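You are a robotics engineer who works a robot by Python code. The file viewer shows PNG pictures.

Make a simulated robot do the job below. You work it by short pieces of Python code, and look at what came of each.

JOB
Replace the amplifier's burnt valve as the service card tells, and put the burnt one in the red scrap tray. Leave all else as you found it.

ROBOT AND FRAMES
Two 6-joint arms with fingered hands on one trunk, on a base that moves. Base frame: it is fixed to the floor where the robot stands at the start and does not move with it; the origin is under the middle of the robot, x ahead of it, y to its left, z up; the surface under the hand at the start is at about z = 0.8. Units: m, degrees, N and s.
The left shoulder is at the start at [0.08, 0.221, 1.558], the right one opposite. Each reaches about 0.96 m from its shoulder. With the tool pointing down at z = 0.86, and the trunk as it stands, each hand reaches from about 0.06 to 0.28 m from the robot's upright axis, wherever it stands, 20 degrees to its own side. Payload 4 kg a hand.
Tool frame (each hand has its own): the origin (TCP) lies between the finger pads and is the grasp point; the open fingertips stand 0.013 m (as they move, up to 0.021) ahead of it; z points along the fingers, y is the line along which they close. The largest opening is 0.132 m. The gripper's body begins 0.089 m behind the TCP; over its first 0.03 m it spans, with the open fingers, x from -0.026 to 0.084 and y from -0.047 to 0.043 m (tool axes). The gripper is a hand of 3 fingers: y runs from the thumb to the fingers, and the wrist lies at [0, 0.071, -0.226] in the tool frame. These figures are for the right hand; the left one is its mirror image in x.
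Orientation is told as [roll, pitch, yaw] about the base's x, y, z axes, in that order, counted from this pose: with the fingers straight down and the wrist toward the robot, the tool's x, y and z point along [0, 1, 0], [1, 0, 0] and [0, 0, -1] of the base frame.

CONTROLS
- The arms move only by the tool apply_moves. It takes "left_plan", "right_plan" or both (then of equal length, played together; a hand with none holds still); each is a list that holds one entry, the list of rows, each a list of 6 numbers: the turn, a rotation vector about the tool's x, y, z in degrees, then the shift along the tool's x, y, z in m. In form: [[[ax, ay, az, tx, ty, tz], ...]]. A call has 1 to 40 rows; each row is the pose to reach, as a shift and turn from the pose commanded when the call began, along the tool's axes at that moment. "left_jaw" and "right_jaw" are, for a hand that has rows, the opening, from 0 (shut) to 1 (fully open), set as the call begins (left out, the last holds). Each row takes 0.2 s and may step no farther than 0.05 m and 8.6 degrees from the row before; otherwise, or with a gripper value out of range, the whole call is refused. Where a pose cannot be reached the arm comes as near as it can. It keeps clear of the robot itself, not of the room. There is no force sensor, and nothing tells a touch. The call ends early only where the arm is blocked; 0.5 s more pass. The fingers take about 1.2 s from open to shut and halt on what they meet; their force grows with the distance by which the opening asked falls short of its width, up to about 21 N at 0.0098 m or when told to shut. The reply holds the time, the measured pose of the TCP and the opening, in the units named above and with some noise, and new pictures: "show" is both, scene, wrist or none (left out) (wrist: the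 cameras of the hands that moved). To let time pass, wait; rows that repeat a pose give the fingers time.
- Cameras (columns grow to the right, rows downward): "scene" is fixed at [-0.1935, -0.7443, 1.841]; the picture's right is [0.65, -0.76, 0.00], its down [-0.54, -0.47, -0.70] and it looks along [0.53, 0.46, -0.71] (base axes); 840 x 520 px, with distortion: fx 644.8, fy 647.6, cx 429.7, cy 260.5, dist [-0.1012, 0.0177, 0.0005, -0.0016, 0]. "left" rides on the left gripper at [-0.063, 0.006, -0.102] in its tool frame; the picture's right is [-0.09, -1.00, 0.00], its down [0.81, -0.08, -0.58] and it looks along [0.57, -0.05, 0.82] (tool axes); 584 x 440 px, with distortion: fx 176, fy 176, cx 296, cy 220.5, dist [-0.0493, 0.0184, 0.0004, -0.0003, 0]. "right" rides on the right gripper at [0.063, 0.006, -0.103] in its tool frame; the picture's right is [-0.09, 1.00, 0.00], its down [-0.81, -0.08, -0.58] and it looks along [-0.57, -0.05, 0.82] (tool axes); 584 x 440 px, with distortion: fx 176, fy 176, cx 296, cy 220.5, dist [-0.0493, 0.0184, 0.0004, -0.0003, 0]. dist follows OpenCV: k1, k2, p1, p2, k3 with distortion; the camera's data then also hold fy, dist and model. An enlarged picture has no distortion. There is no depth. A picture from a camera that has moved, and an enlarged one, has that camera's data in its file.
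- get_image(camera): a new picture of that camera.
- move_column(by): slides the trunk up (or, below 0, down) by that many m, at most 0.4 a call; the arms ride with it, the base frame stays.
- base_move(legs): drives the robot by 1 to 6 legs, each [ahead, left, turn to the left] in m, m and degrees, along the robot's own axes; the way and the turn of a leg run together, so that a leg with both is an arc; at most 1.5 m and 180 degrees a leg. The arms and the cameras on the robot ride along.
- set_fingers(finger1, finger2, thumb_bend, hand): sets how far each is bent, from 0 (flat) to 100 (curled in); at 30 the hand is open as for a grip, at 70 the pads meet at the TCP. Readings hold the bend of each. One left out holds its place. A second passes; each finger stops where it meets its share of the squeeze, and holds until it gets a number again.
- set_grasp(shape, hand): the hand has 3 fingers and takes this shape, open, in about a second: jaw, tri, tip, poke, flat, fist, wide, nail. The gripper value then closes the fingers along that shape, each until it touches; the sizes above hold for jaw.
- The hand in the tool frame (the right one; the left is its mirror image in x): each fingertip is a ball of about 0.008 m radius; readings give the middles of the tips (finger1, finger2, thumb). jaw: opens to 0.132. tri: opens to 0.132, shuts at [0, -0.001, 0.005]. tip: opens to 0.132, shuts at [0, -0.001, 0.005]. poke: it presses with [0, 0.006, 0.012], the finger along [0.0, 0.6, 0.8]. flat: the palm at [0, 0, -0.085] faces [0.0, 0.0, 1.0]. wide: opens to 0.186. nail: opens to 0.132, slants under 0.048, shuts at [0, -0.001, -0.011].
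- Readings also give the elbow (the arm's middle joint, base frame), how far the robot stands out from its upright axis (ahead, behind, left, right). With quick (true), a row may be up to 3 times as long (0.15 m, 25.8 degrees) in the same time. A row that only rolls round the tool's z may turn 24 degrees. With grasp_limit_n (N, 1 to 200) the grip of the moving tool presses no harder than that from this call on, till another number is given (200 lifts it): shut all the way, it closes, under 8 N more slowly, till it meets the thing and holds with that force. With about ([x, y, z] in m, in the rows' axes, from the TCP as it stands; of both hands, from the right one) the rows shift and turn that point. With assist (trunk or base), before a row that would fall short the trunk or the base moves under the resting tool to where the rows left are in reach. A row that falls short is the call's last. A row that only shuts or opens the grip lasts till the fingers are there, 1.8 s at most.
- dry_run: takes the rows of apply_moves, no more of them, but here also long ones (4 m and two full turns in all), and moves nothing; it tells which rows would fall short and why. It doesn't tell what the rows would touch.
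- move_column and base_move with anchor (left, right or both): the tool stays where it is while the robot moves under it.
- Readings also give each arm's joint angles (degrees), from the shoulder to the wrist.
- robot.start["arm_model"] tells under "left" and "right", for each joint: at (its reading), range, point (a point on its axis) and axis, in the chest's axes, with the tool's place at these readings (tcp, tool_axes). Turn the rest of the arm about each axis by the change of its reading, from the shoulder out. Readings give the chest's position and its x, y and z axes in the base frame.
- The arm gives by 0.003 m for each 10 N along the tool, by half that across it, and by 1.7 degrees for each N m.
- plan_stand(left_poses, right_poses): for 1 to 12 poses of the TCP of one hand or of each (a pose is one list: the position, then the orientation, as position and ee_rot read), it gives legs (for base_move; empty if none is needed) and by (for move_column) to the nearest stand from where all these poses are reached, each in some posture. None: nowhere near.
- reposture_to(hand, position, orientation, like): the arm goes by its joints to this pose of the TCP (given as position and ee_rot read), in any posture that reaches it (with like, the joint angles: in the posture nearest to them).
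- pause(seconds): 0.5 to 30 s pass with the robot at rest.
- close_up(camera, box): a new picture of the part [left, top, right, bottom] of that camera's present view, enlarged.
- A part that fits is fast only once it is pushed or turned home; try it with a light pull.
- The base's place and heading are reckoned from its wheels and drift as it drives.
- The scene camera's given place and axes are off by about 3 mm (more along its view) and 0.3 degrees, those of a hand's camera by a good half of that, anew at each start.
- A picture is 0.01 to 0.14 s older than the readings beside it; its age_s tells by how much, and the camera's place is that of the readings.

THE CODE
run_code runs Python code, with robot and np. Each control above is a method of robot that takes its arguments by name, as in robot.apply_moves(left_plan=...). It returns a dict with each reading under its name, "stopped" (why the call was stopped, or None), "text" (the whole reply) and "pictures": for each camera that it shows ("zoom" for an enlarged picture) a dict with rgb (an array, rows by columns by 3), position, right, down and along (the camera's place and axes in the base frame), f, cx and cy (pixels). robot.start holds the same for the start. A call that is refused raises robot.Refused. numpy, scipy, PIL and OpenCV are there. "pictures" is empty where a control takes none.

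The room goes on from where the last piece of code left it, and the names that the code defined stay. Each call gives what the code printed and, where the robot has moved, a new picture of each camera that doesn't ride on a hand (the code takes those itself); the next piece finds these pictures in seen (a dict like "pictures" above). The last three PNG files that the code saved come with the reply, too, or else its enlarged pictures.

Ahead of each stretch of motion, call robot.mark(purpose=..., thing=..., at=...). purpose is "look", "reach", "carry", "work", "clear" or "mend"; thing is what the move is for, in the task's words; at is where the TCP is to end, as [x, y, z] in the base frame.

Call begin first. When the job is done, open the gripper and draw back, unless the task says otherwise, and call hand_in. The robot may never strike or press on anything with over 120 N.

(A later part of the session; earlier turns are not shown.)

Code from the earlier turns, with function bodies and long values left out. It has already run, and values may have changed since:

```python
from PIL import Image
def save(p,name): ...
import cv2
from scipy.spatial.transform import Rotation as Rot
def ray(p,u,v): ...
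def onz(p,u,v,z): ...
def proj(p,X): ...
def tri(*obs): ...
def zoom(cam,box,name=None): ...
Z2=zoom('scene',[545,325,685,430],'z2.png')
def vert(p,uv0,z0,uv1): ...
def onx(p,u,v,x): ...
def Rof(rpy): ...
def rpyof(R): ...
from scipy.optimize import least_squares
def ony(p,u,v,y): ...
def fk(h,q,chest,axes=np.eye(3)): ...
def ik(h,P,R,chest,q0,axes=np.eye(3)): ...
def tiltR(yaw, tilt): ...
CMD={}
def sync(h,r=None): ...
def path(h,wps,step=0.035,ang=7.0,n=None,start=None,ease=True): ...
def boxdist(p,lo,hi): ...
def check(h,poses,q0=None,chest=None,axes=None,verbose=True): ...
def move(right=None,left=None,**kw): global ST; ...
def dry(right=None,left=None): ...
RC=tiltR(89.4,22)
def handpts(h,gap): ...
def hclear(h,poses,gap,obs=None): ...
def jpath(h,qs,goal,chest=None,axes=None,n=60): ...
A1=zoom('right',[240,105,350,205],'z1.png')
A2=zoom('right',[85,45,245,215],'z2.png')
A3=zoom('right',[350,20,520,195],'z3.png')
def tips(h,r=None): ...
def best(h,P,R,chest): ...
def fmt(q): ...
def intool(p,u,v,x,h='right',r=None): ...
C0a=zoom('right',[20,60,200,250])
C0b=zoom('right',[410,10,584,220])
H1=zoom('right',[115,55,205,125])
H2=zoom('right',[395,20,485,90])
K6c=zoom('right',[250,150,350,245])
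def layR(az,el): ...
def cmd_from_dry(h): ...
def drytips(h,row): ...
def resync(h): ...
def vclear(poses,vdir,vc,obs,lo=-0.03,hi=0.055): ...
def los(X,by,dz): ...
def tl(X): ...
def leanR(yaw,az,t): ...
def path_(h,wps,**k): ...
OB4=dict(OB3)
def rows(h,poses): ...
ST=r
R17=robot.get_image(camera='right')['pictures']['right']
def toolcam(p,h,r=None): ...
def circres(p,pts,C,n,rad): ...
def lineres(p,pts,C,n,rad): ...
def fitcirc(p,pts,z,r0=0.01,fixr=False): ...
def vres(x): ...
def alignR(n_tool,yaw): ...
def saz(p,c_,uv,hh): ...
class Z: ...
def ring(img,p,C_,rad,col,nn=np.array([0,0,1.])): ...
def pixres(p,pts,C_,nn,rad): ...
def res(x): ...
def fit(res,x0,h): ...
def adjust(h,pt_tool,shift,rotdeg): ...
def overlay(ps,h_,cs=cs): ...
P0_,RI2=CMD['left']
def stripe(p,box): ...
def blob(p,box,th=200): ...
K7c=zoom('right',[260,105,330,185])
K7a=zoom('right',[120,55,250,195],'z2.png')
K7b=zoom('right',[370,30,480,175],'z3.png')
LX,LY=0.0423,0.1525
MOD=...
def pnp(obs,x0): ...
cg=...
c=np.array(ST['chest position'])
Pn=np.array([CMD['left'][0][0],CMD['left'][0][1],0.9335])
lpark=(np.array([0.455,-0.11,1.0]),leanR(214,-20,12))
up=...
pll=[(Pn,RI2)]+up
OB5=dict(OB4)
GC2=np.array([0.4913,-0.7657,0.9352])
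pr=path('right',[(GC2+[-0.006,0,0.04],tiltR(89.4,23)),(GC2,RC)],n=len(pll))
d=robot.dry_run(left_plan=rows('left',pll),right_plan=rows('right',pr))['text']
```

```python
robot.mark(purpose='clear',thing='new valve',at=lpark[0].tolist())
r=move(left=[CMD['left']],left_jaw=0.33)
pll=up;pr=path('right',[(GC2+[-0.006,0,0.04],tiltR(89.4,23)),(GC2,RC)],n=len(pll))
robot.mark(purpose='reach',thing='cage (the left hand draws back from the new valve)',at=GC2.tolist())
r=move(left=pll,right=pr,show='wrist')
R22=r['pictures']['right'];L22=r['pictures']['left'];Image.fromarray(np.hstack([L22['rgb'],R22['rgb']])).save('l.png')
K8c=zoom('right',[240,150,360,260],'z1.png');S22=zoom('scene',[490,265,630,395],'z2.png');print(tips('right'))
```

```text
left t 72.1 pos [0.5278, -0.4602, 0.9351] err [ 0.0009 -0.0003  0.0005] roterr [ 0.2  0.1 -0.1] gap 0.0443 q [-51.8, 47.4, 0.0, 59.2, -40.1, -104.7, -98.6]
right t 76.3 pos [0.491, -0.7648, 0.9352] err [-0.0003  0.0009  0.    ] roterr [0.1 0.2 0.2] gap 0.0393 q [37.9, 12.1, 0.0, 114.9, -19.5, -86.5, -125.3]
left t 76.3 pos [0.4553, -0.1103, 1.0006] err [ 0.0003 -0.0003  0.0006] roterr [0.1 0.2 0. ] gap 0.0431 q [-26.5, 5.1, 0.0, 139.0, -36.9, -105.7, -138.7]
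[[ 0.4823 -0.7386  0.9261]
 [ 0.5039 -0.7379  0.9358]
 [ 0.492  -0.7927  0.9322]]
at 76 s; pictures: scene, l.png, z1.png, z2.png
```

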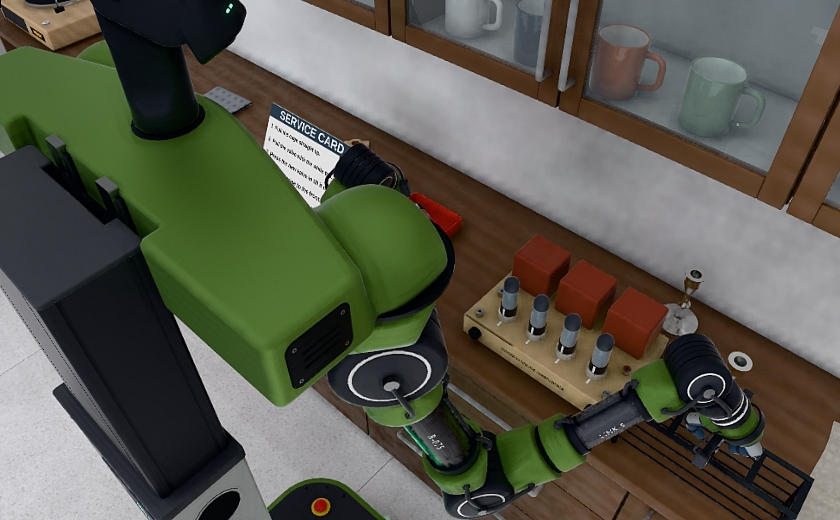

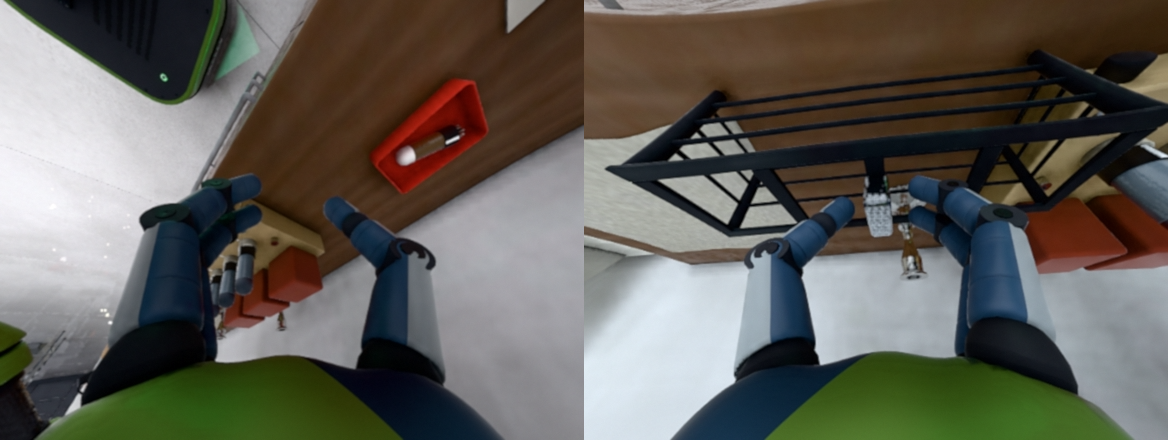

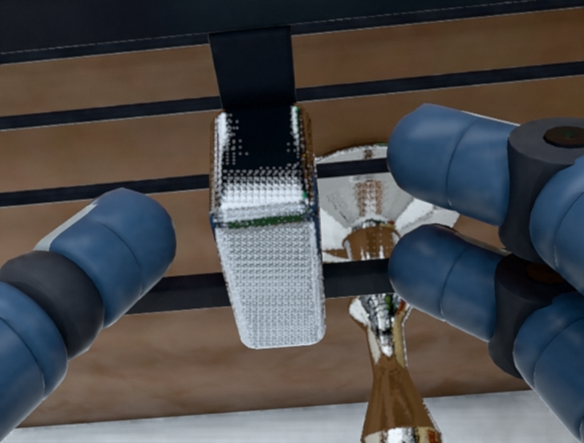

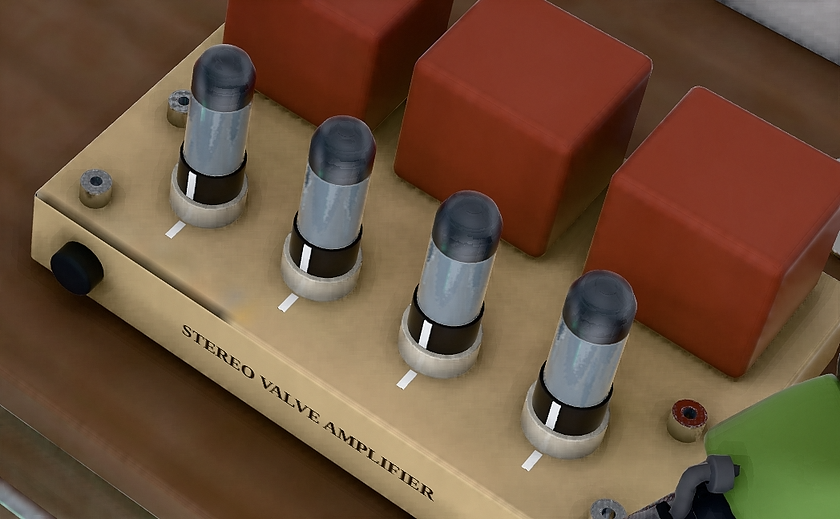

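```python
K8a=zoom('right',[20,60,200,250]);K8b=zoom('right',[410,10,584,220]);G22=dict(ST)
robot.mark(purpose='reach',thing='cage',at=GC2.tolist())
r=move(right=[CMD['right']],left=[CMD['left']],right_jaw=0.0,left_jaw=1.0);print(r['right_fingertips'])
if 0.008<r['right_finger_gap']<0.02:
    robot.mark(purpose='carry',thing='cage',at=(GC2+[0,0,0.19]).tolist())
    r=robot.move_column(by=0.19,anchor='left');ST=r;print(r['text'])
    resync('right');resync('left')
    K9a=zoom('right',[20,60,200,250]);K9b=zoom('right',[410,10,584,220]);K9c=zoom('right',[240,150,360,260],'z2.png')
    Image.fromarray(np.vstack([np.hstack([K8a['rgb'],K8b['rgb']]),np.hstack([K9a['rgb'],K9b['rgb']])])).save('z1.png')
    L23=robot.get_image(camera='left')['pictures']['left'];save(L23,'l.png')
```

```text
right t 79.1 pos [0.4897, -0.7664, 0.9352] err [-0.0016 -0.0007  0.    ] roterr [0.4 0.1 0.1] gap 0.0141 q [38.1, 12.2, 0.0, 114.9, -19.3, -86.6, -125.4]
left t 79.1 pos [0.4554, -0.1107, 1.0006] err [ 0.0004 -0.0007  0.0006] roterr [0.1 0.2 0. ] gap 0.1322 q [-26.5, 5.1, 0.0, 139.0, -36.9, -105.7, -138.7]
[[0.0116, 0.0108, 0.0048], [-0.0117, 0.0107, 0.0046], [0.0003, -0.0158, 0.0025]]
time: 82.6
left_position: [0.4551, -0.1105, 1.0004]
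left_ee_rot: [9.6, 6.9, -145.4]
left_finger_gap: 0.1322
left_shape: jaw
left_bend: [30.0, 29.0, 25.0]
left_fingertips: [[-0.0129, 0.0738, 0.0057], [0.0125, 0.0738, 0.0056], [0.0004, -0.0747, 0.0043]]
left_joint angles: [-26.5, -11.0, 0.0, 119.2, -36.5, -76.5, -117.4]
left_elbow: [0.0495, 0.0176, 1.1425]
right_position: [0.4906, -0.7648, 1.1252]
right_ee_rot: [-21.9, -0.5, 89.5]
right_finger_gap: 0.014
right_shape: jaw
right_bend: [68.0, 68.0, 64.0]
right_fingertips: [[0.0116, 0.0108, 0.0048], [-0.0117, 0.0107, 0.0046], [0.0003, -0.0158, 0.0025]]
right_joint angles: [38.0, 12.3, 0.0, 114.9, -19.4, -86.6, -125.4]
right_elbow: [0.1737, -0.5119, 1.1592]
trunk travel left (down, up): [-0.772, 0.068]
robot x, y, heading: [0.0016, -0.2164, 0.0]
stands out: [0.532, 0.29, 0.315, 0.608]
chest position: [0.0035, -0.221, 1.5191]
chest axes: [[1.0, 0.0, -0.0018], [0.0, 1.0, 0.0011], [0.0018, -0.0011, 1.0]]
right resync dP [-0.0002  0.0005  0.1899] dR [-0.0013 -0.0077  0.0052]
left resync dP [ 0.0002 -0.      0.0008] dR [ 0.0015 -0.0012  0.0032]
at 83 s; pictures: scene, z2.png, z1.png, l.png
```

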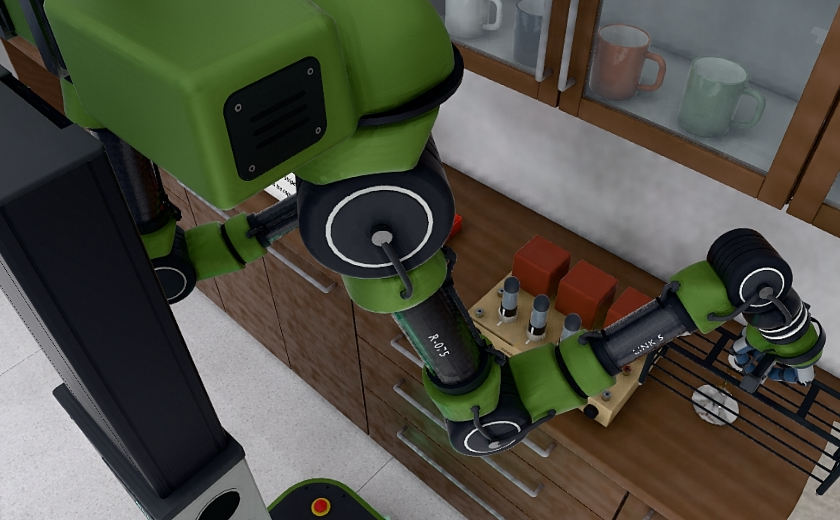

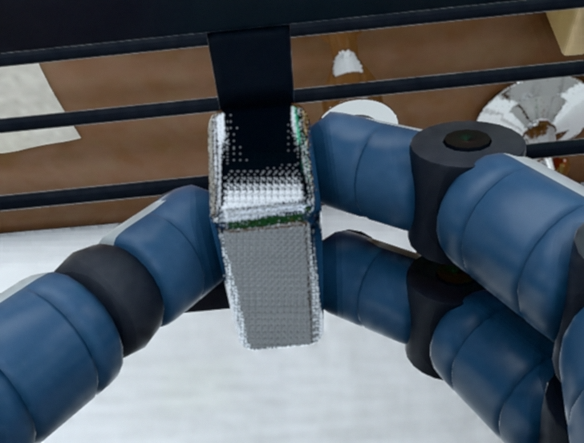

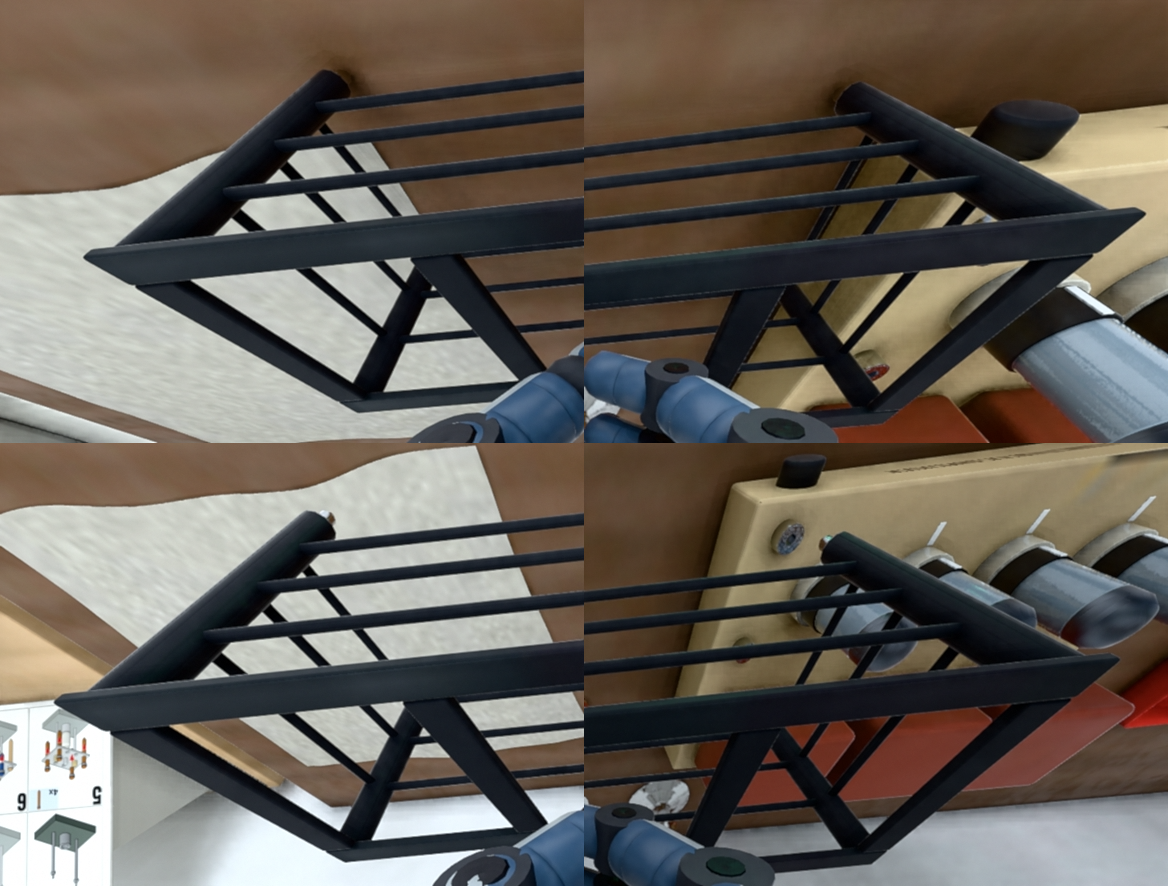

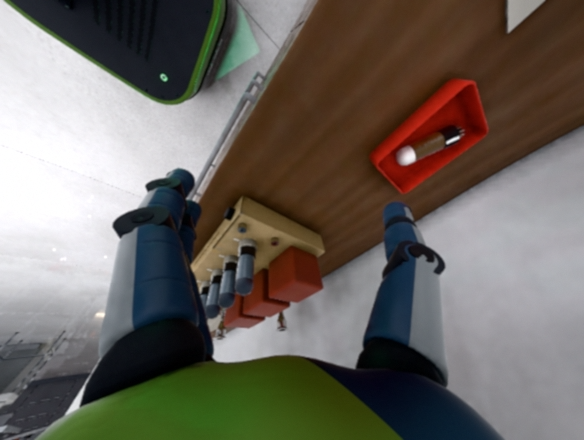

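```python
PA=zoom('right',[110,65,170,115]);PB=zoom('right',[410,35,470,85])
PC=zoom('right',[5,140,65,190]);PD_=zoom('right',[524,85,584,135])
PE=zoom('right',[125,205,185,250]);PF=zoom('right',[415,185,475,230])
Image.fromarray(np.hstack([PA['rgb'],PB['rgb']])).save('z1.png');Image.fromarray(np.hstack([PC['rgb'],PD_['rgb']])).save('z2.png');Image.fromarray(np.hstack([PE['rgb'],PF['rgb']])).save('z3.png')
```

```text
at 83 s; pictures: z1.png, z2.png, z3.png
```

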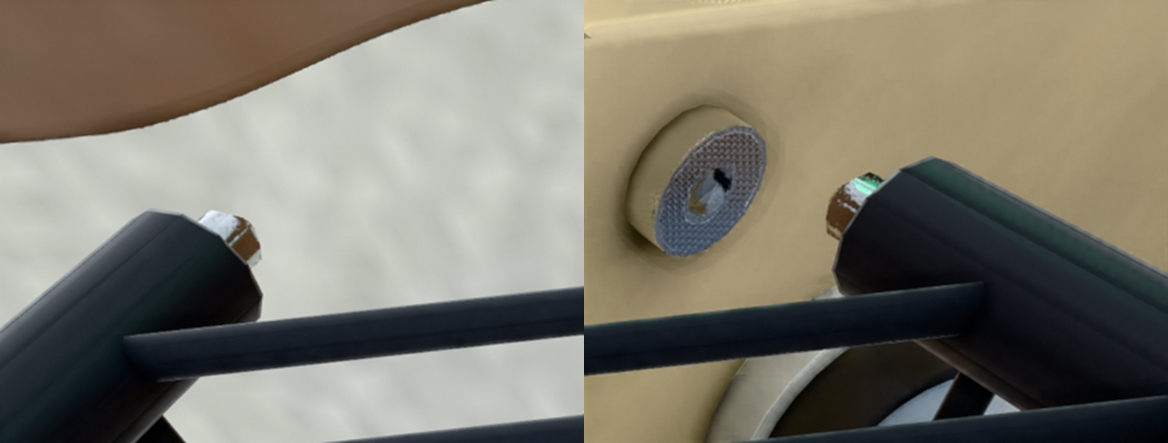

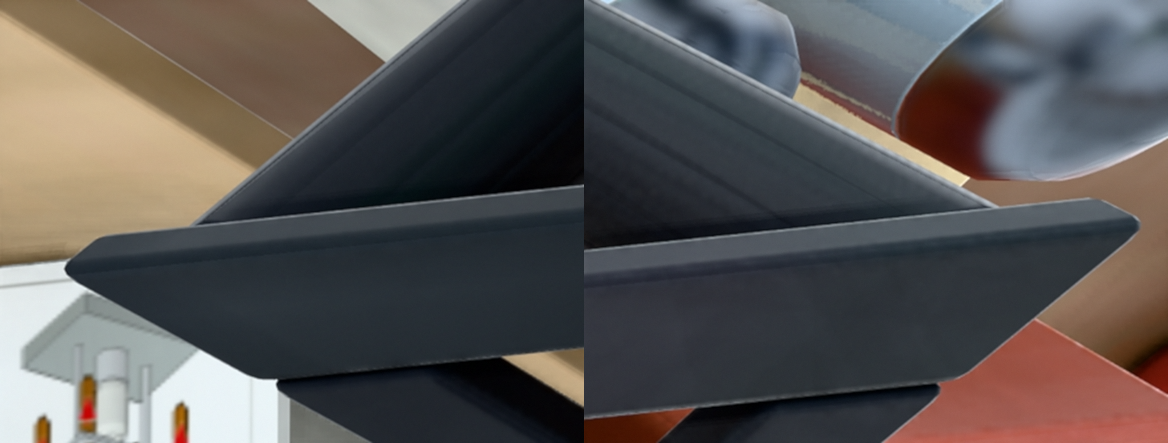

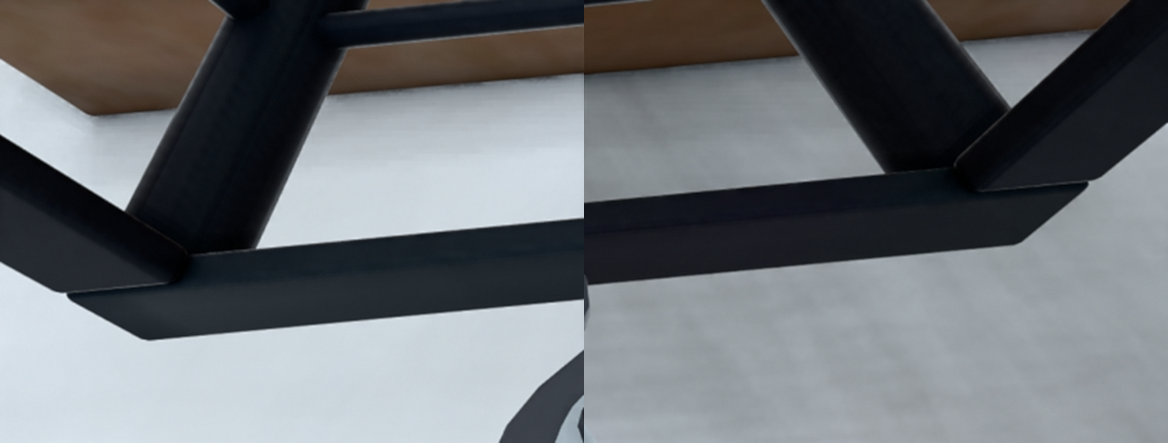

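```python
seat2=pnp([(C0a,'FR',91,268),(C0a,'RR',357,420),(C0b,'FL',573,226),(C0b,'RL',310,430),(C0a,'pFR',340,87),(C0b,'pFL',272,102)],[0.53,-0.426,0.98])
tc=lambda p:toolcam(p,'right')
cur=pnp([(PC,'FR',63,272),(PD_,'FL',559,226),(PE,'RR',147,341),(PF,'RL',435,245),(PA,'pFR',202,264),(PB,'pFL',301,222)],[0.49,-0.766,1.11])
cur2=pnp([(K9a,'FR',55,259),(K9b,'FL',536,215),(K9a,'RR',343,419),(K9b,'RL',287,421),(K9c,'gRL',322,342),(K9c,'gRR',243,350),(K9c,'gFR',213,222),(K9c,'gFL',320,212)],[0.49,-0.766,1.11])
print('hole FR now',onz(PB,126,192,0.868),' before',onz(H1,255,176,0.868),onz(H2,242,184,0.868))
print(PA['position'],K9a['position'],np.array(ST['right_position'])+Rof(ST['right_ee_rot'])@[0.063,0.006,-0.103])
```

```text
pose [ 0.5282 -0.4244  0.9828] rot [-0.16  0.34 -0.85] res mm [-1.7  0.2  3.3 -0.5  2.2 -0.4 -3.7  0.   0.9 -0.1 -1.3  0.7]
pose [ 0.4914 -0.7654  1.1115] rot [-1.53 -0.05 -1.45] res mm [-0.4  0.5  0.4  0.   0.2 -0.1 -0.7 -0.2  0.8 -0.4 -0.4 -0. ]
pose [ 0.4914 -0.7653  1.1113] rot [-1.53 -0.52 -1.47] res mm [-0.6  0.2  0.1  0.5  1.4  0.5 -0.1  0.4  0.5 -0.1 -0.7 -0.1 -0.7 -1.1
  0.2 -1.2]
hole FR now [ 0.4909 -0.5691  0.868 ]  before [ 0.4894 -0.5727  0.868 ] [ 0.4932 -0.2779  0.868 ]
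[ 0.3951 -0.7582  1.1965] [ 0.3951 -0.7582  1.1965] [ 0.3938 -0.7586  1.1973]
at 83 s; pictures: none, as the robot has not moved
```

```python
Pm,Rm=np.array(ST['right_position']),Rof(ST['right_ee_rot'])
Rc=Rot.from_rotvec(cur[3:]).as_matrix()
cP=Rm.T@(cur[:3]-Pm);cR=Rm.T@Rc
def handfor(Pc,rotdeg):
    R=Rot.from_rotvec(np.radians(rotdeg)).as_matrix()@cR.T;return (np.array(Pc)-R@cP,R)
TG=np.array([0.5283,-0.4250,0.983]);TR=[0,0,-0.78]
g=handfor(TG+[0,0,0.018],TR);print(g[0],rpyof(g[1]))
pr=path('right',[(g[0]+[-0.015,-0.16,0.112],g[1]),(g[0]+[-0.001,-0.012,0.108],g[1]),(g[0]+[0,0,0.075],g[1]),(g[0]+[0,0,0.02],g[1])],step=0.03)+[(g[0]+[0,0,0.008],g[1]),g]
q,mc=check('right',pr);d=robot.dry_run(right_plan=rows('right',pr))['text'];print(d)
```

```text
[ 0.5275 -0.4247  1.0147] [-21.858   -2.0302  90.1683]
0 [ 0.494 -0.746  1.126] [  35.   11.  116.  -21.  -87. -123.] err 0.0000 wrist [ 0.41  -0.676  1.335] cab 0.115
1 [ 0.496 -0.724  1.126] [  33.   10.  118.  -23.  -89. -122.] err 0.0000 wrist [ 0.413 -0.655  1.336] cab 0.112
2 [ 0.499 -0.7    1.126] [  29.    9.  119.  -24.  -90. -120.] err 0.0000 wrist [ 0.415 -0.632  1.337] cab 0.110
3 [ 0.503 -0.674  1.127] [  26.    8.  121.  -26.  -92. -117.] err 0.0000 wrist [ 0.419 -0.607  1.337] cab 0.106
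4 [ 0.506 -0.646  1.127] [  22.    7.  122.  -28.  -94. -115.] err 0.0000 wrist [ 0.422 -0.58   1.338] cab 0.103
5 [ 0.509 -0.617  1.127] [  18.    6.  124.  -31.  -96. -112.] err 0.0000 wrist [ 0.425 -0.553  1.338] cab 0.100
6 [ 0.512 -0.587  1.127] [  13.    5.  124.  -33.  -98. -109.] err 0.0000 wrist [ 0.428 -0.524  1.338] cab 0.097
7 [ 0.516 -0.554  1.127] [   8.    5.  125.  -36. -101. -106.] err 0.0000 wrist [ 0.431 -0.491  1.338] cab 0.094
8 [ 0.519 -0.518  1.126] [   2.    5.  125.  -38. -103. -102.] err 0.0000 wrist [ 0.435 -0.455  1.338] cab 0.072
9 [ 0.522 -0.484  1.126] [  -3.    5.  124.  -41. -106.  -99.] err 0.0000 wrist [ 0.438 -0.421  1.337] cab 0.056
10 [ 0.525 -0.456  1.124] [  -8.    6.  123.  -43. -108.  -96.] err 0.0000 wrist [ 0.441 -0.393  1.336] cab 0.049
11 [ 0.526 -0.438  1.123] [ -10.    6.  122.  -44. -109.  -94.] err 0.0000 wrist [ 0.442 -0.375  1.335] cab 0.048
12 [ 0.527 -0.426  1.102] [ -12.    5.  120.  -44. -107.  -90.] err 0.0000 wrist [ 0.443 -0.363  1.314] cab 0.048
13 [ 0.528 -0.425  1.077] [ -12.    3.  117.  -43. -104.  -87.] err 0.0000 wrist [ 0.443 -0.362  1.288] cab 0.054
14 [ 0.528 -0.425  1.055] [ -12.    2.  115.  -43. -101.  -84.] err 0.0000 wrist [ 0.443 -0.362  1.267] cab 0.064
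15 [ 0.528 -0.425  1.035] [-12.   1. 112. -42. -99. -82.] err 0.0000 wrist [ 0.443 -0.362  1.247] cab 0.075
16 [ 0.528 -0.425  1.023] [-12.   0. 111. -42. -97. -81.] err 0.0000 wrist [ 0.443 -0.362  1.235] cab 0.083
17 [ 0.528 -0.425  1.015] [-12.   0. 110. -42. -96. -80.] err 0.0000 wrist [ 0.443 -0.362  1.227] cab 0.089
every row is in reach
right fingertips at the last pose, as now bent (base frame): [[0.518, -0.413, 1.006], [0.54, -0.414, 1.015], [0.529, -0.441, 1.012]]
at 83 s; pictures: scene
```

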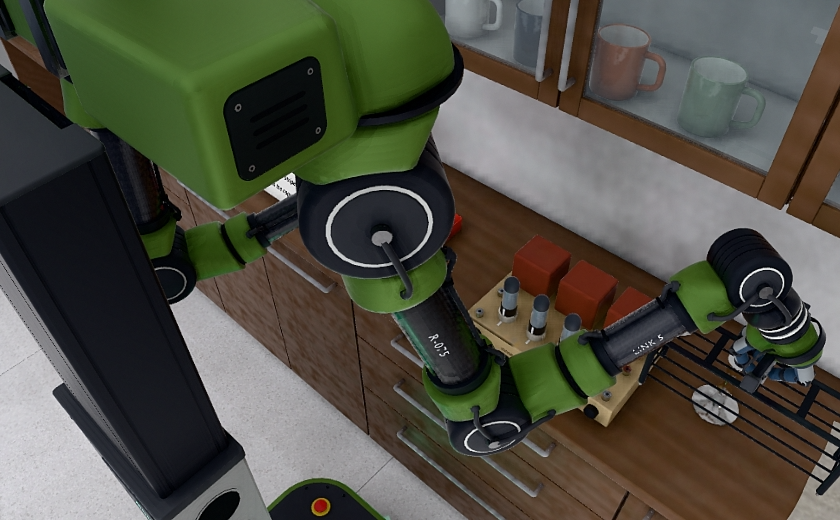

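```python
robot.mark(purpose='carry',thing='cage',at=g[0].tolist())
r=move(right=pr)
def look():
    global PA,PB,LA,SA,SB_
    PA=zoom('right',[115,60,175,110]);PB=zoom('right',[405,25,465,75])
    Image.fromarray(np.hstack([PA['rgb'],PB['rgb']])).save('z1.png')
    LA=zoom('left',[225,212,295,265],'z2.png');SA=zoom('scene',[580,350,660,412],'z3.png')
look()
```

```text
right t 87.2 pos [0.5272, -0.4243, 1.0163] err [-0.0003  0.0004  0.0016] roterr [-0.1  0.1  0.1] gap 0.0132 q [-12.4, -0.4, 0.0, 111.1, -42.0, -96.8, -80.0]
at 87 s; pictures: scene, z1.png, z2.png, z3.png
```

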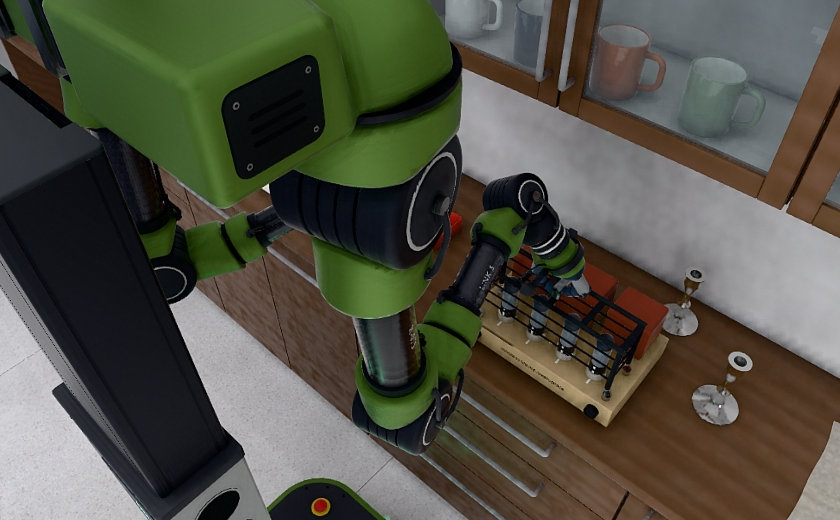

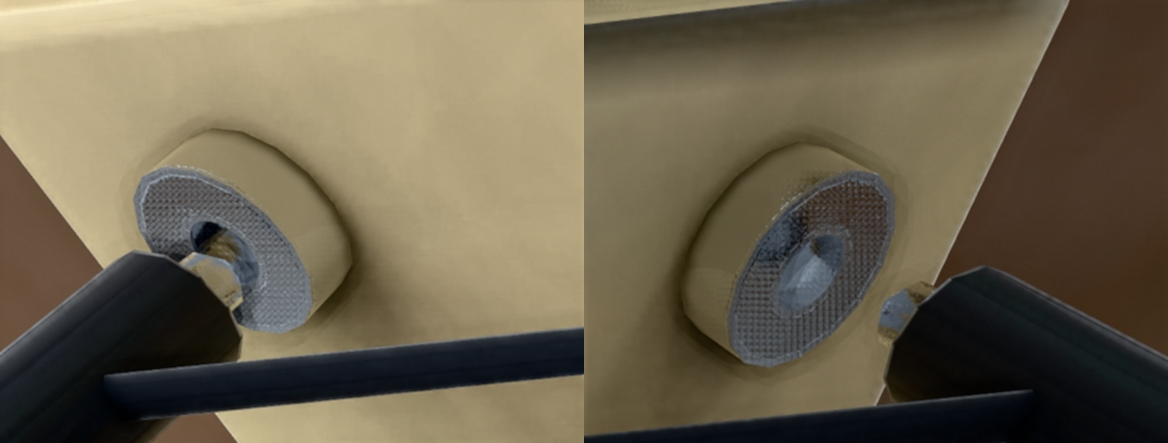

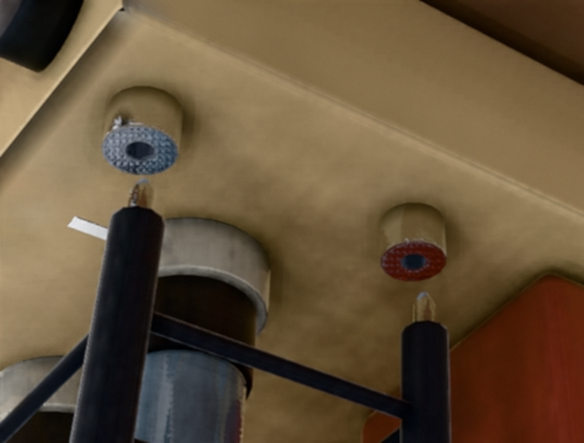

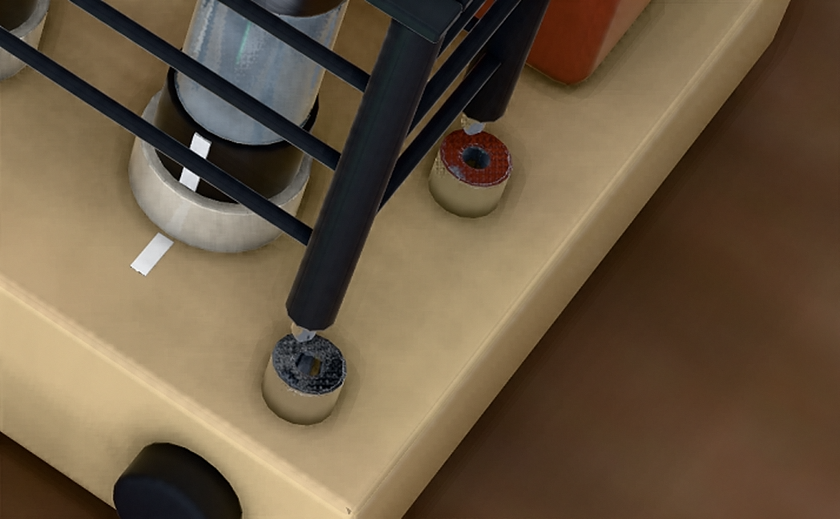

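```python
Rs=Rot.from_euler('z',-0.78,degrees=True).as_matrix()
def relfit(obs,L=None):
    def res(x):
        o=[]
        for p,zh,k,hole,post,tip in obs:
            H=onz(p,*hole,zh);m=Rs@(np.array(MOD['p'+k])*[1,1,0]);R=Rot.from_rotvec(x[3:6]).as_matrix()
            d=x[:3]+R@m-m;sc=np.linalg.norm(H-p['position'])/p['f']
            if post is not None: o+=list((proj(p,H+d)[0]-post)*sc)
            if tip is not None: o+=list((proj(p,H+d-R[:,2]*x[6])[0]-tip)*sc*0.5)
        o.append((x[6]-0.01)*0.1)
        return o
    s=least_squares(res,[0,0,0.015,0,0,0,0.01]);x=s.x
    print('offset mm',(x[:3]*1000).round(2),'rot',np.degrees(x[3:6]).round(2),'pin',x[6].round(4),'res',(s.fun*1000).round(1))
    for k in ('FR','FL','RR','RL'):
        m=Rs@(np.array(MOD['p'+k])*[1,1,0]);print(k,((x[:3]+Rot.from_rotvec(x[3:6]).as_matrix()@m-m)*1000).round(1))
    return x
xf=relfit([(PA,0.868,'FR',(225,250),(186,303),None),(PB,0.868,'FL',(227,269),(355,330),None),(LA,0.868,'FL',(140,150),(137,224),(144,180)),(LA,0.868,'RL',(413,262),(425,335),(424,292)),(SA,0.864,'FR',(309,364),(311,312),(303,341)),(SA,0.864,'RR',(476,157),(484,104),(472,135))])
```

```text
offset mm [ 0.1   2.84 19.79] rot [ 1.05 -1.08 -0.1 ] pin 0.0115 res [-0.2  0.6  0.3  0.6 -0.1 -0.8 -0.  -0.2 -0.6  0.  -0.1  0.4  0.2  0.6
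 -0.3  0.3 -0.5  0.1 -0.2 -0.2  0.2]
FR [-0.1  2.9 16.4]
FL [ 0.3  2.9 21.8]
RR [-0.1  2.8 17.7]
RL [ 0.3  2.7 23.2]
at 87 s; pictures: none, as the robot has not moved
```

```python
PC2=zoom('right',[5,140,65,190]);PD2=zoom('right',[524,85,584,135]);PA2=zoom('right',[110,65,170,115]);PB2=zoom('right',[410,35,470,85])
Image.fromarray(np.vstack([np.hstack([PC2['rgb'],PD2['rgb']]),np.hstack([PA2['rgb'],PB2['rgb']])])).save('z1.png')
print('holes in right cam',onz(PA,225,250,0.868),onz(PB,227,269,0.868))
```

```text
holes in right cam [ 0.4901 -0.5733  0.868 ] [ 0.493  -0.2786  0.868 ]
at 87 s; pictures: z1.png
```

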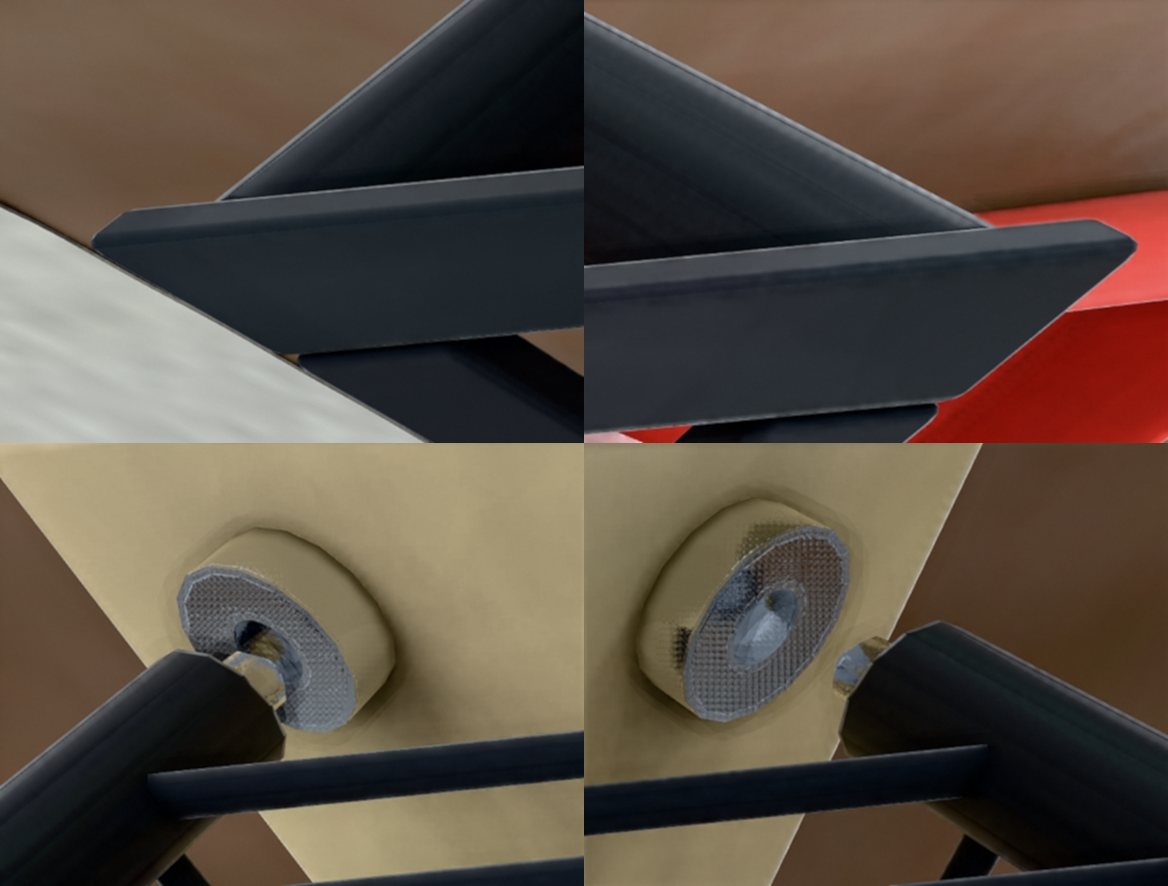

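```python
pb=cP+cR@np.array([0,0,-0.115])
g=adjust('right',pb,[-0.0001,-0.0028,-0.0068],[-1.05,0.8,0.1])
robot.mark(purpose='carry',thing='cage',at=g[0].tolist())
r=move(right=[(g[0]+[0,0,0.003],g[1]),g]);look()
```

```text
right t 88.2 pos [0.5289, -0.4253, 1.008] err [-0.0003 -0.0001  0.0001] roterr [-0.2  0.1 -0. ] gap 0.0132 q [-12.8, 0.2, 0.0, 109.2, -43.0, -96.6, -79.8]
at 88 s; pictures: scene, z1.png, z2.png, z3.png
```

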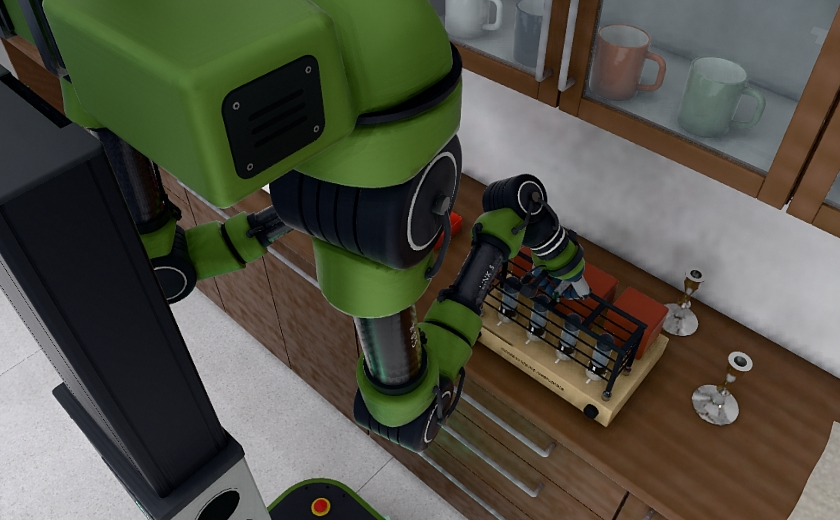

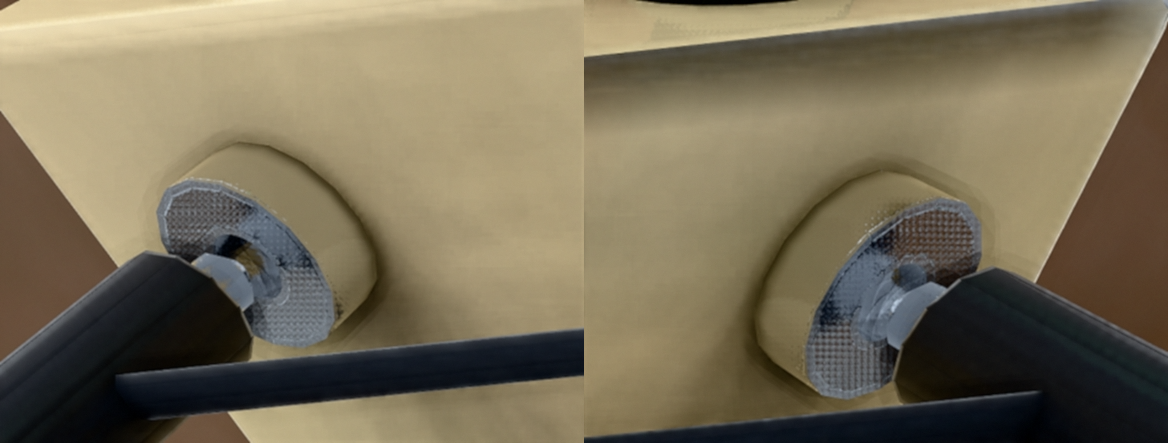

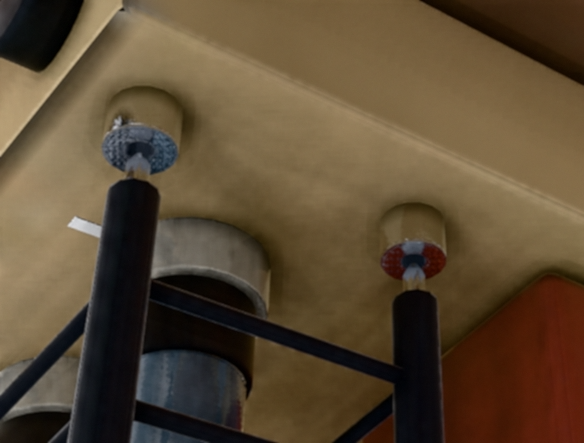

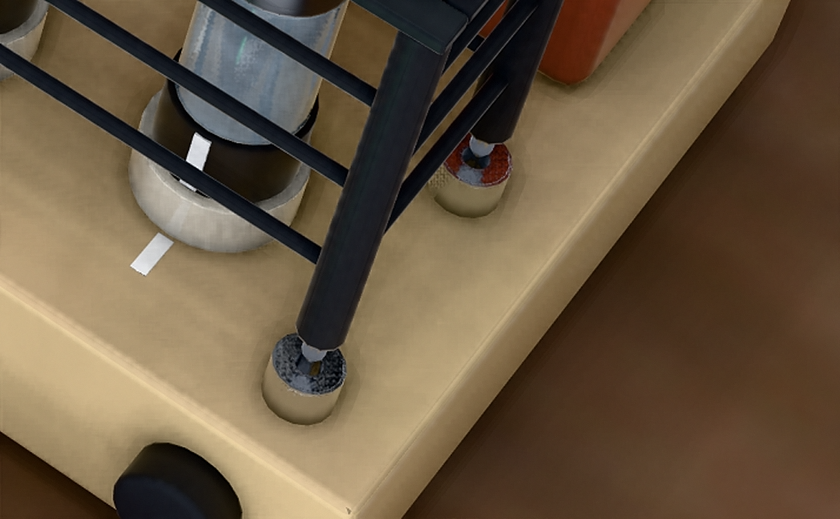

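```python
xf=relfit([(PA,0.868,'FR',(247,263),(196,303),None),(PB,0.868,'FL',(310,298),(366,332),None),(LA,0.868,'FL',(140,150),(134,197),(139,153)),(LA,0.868,'RL',(413,262),(416,304),(415,265)),(SA,0.864,'FR',(309,364),(321,330),(313,361)),(SA,0.864,'RR',(476,157),(492,125),(480,156))])
if np.abs(xf[:2]).max()<0.0012:
    g=adjust('right',pb,[-0.7*xf[0],-0.7*xf[1],0],-0.7*np.degrees(xf[3:6]))
    H_=xf[2];zs=[0.002,0.0045,0.007,0.010,H_,H_+0.003,H_+0.006]
    robot.mark(purpose='work',thing='cage',at=(g[0]-[0,0,zs[-1]]).tolist())
    r=move(right=[(g[0]-[0,0,dz],g[1]) for dz in zs]);look()
```

```text
offset mm [ 0.07 -0.24 12.43] rot [ 0.01 -0.23 -0.02] pin 0.0115 res [-0.3  0.7  0.2  0.5 -0.1 -0.8  0.1  0.1 -0.5  0.1 -0.2  0.2  0.   0.8
 -0.3  0.2 -0.6  0.  -0.2 -0.1  0.2]
FR [ 0.  -0.2 12.2]
FL [ 0.1 -0.2 12.3]
RR [ 0.  -0.3 12.5]
RL [ 0.1 -0.3 12.6]
right t 89.9 pos [0.5286, -0.4252, 0.9955] err [-0.0009 -0.0002  0.006 ] roterr [-0.3 -0.3  0. ] gap 0.0138 q [-12.7, -0.1, 0.0, 107.1, -42.8, -94.7, -78.1]
at 90 s; pictures: scene, z1.png, z2.png, z3.png
```

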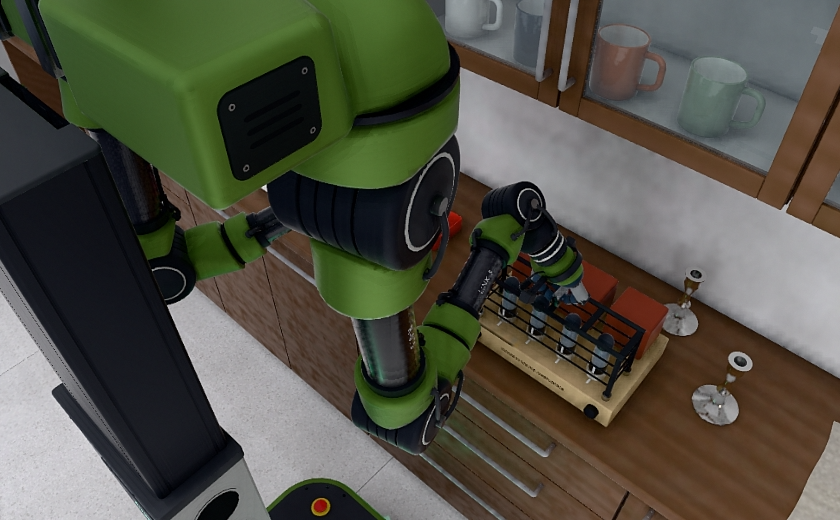

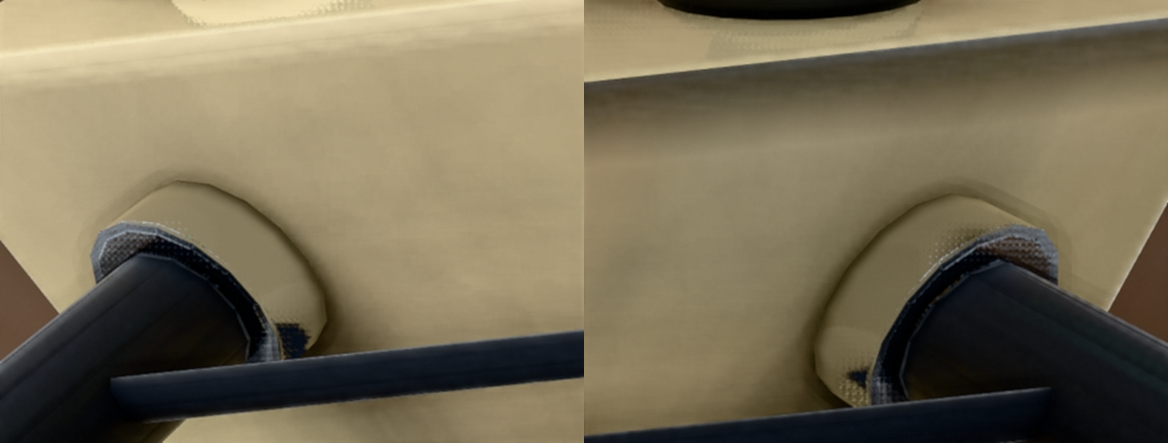

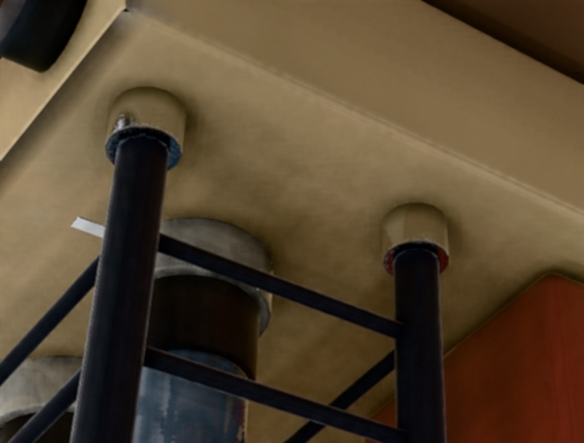

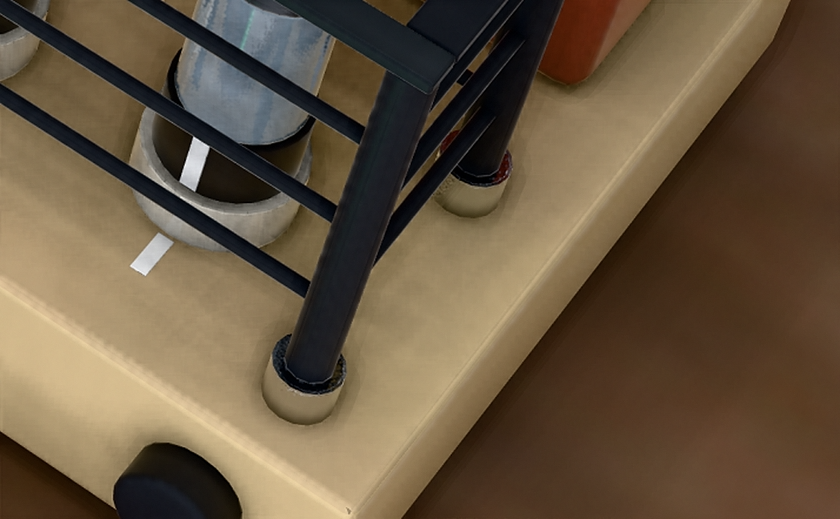

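```python
Zp=zoom('scene',[545,325,685,430])
Pp,Rp=CMD['right']
robot.mark(purpose='work',thing='cage',at=(Pp+[0,0,0.0082]).tolist())
r=move(right=[(Pp+[0,0,dz],Rp) for dz in (0.004,0.0082)]);look()
Zq=zoom('scene',[545,325,685,430])
def shift(a,b,box):
    x0,y0,x1,y1=box;A=cv2.cvtColor(a['rgb'],cv2.COLOR_RGB2GRAY).astype(np.float32)[y0:y1,x0:x1];B=cv2.cvtColor(b['rgb'],cv2.COLOR_RGB2GRAY).astype(np.float32)[y0:y1,x0:x1]
    w=np.eye(2,3,dtype=np.float32);cc,w=cv2.findTransformECC(A,B,w,cv2.MOTION_TRANSLATION,(3,100,1e-6));return w[:,2].round(2),round(cc,3)
for nm,b in (('pressed',Zp),('pulled',Zq)):
    print(nm,'top corner',shift(Z2,b,(530,5,590,70)),'low rail',shift(Z2,b,(325,250,365,300)),'chassis',shift(Z2,b,(240,370,420,500)))
```

```text
right t 90.6 pos [0.529, -0.4255, 0.9952] err [-0.0005 -0.0005 -0.0025] roterr [-0.1  0.1  0. ] gap 0.0137 q [-12.8, -0.1, 0.0, 107.5, -42.8, -95.4, -78.6]
pressed top corner (array([-0.08, -0.09], dtype=float32), 0.992) low rail (array([1.11, 0.6 ], dtype=float32), 0.996) chassis (array([ 0.22, -0.02], dtype=float32), 0.998)
pulled top corner (array([-0.05, -0.09], dtype=float32), 0.993) low rail (array([1.27, 0.7 ], dtype=float32), 0.992) chassis (array([ 0.17, -0.04], dtype=float32), 0.998)
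at 91 s; pictures: scene, z1.png, z2.png, z3.png
```

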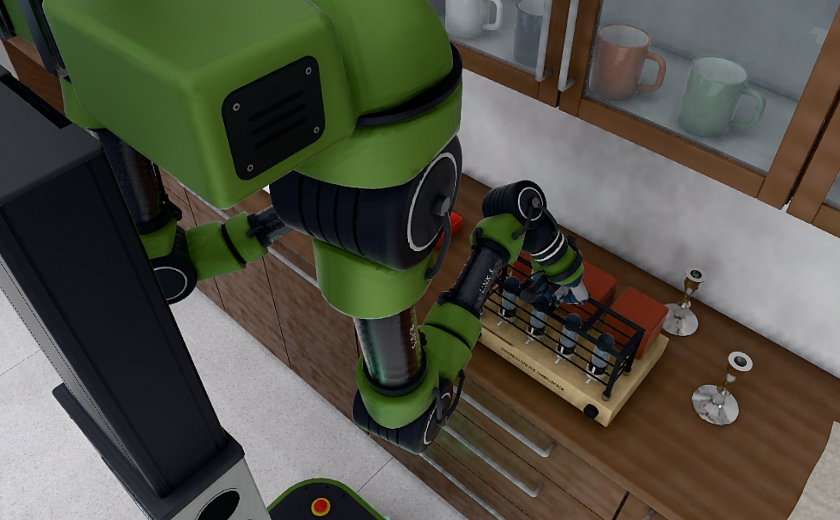

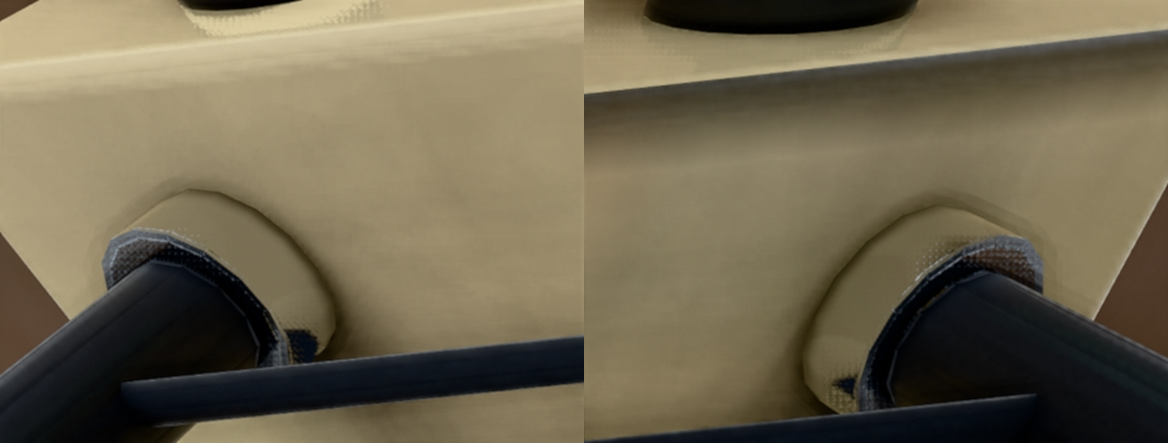

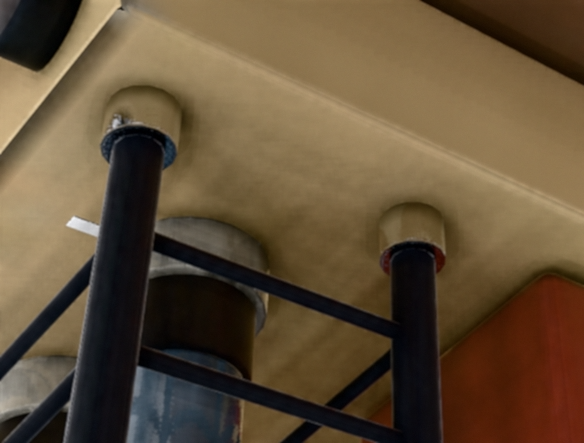

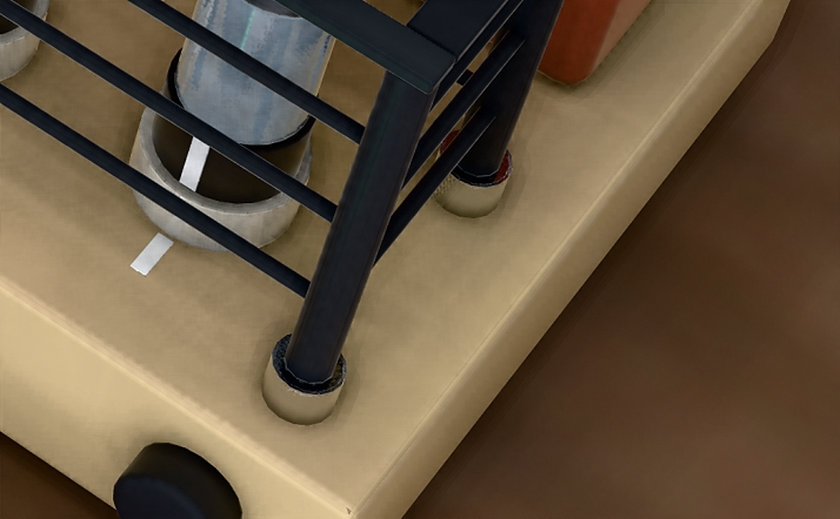

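```python
Pp,Rp=CMD['right']
end=(np.array([0.44,-0.47,1.07]),tiltR(89.4,30))
pr=path('right',[(Pp+[-0.008,0,0.04],Rp),end],step=0.025)
d=robot.dry_run(right_plan=rows('right',pr))['text'];print(d)
robot.mark(purpose='clear',thing='cage',at=end[0].tolist())
r=move(right=[CMD['right']],right_jaw=0.4)
if 'every row' in d:
    r=move(right=pr,right_jaw=0.55,show='wrist')
    save(r['pictures']['right'],'r.png')
    zoom('right',[130,60,470,260],'z1.png');zoom('left',[350,60,510,210],'z2.png')
    Zr=zoom('scene',[545,325,685,430]);print(shift(Z2,Zr,(530,5,590,70)))
    import os;os.utime('r.png')
```

```text
every row is in reach
right fingertips at the last pose, as now bent (base frame): [[0.432, -0.459, 1.06], [0.452, -0.46, 1.073], [0.441, -0.487, 1.068]]
right t 91.9 pos [0.5285, -0.424, 0.9971] err [-0.001   0.001  -0.0006] roterr [-0.1 -0.1  0.1] gap 0.0526 q [-12.8, 0.0, 0.0, 107.6, -42.7, -95.3, -78.6]
right t 94.0 pos [0.44, -0.4702, 1.0702] err [ 0.     -0.0002  0.0002] roterr [-0.2  0.  -0.1] gap 0.0708 q [-9.7, -16.9, 0.0, 133.4, -44.5, -93.6, -80.9]
(array([-0.02, -0.  ], dtype=float32), 0.994)
at 94 s; pictures: scene, z1.png, z2.png, r.png
```

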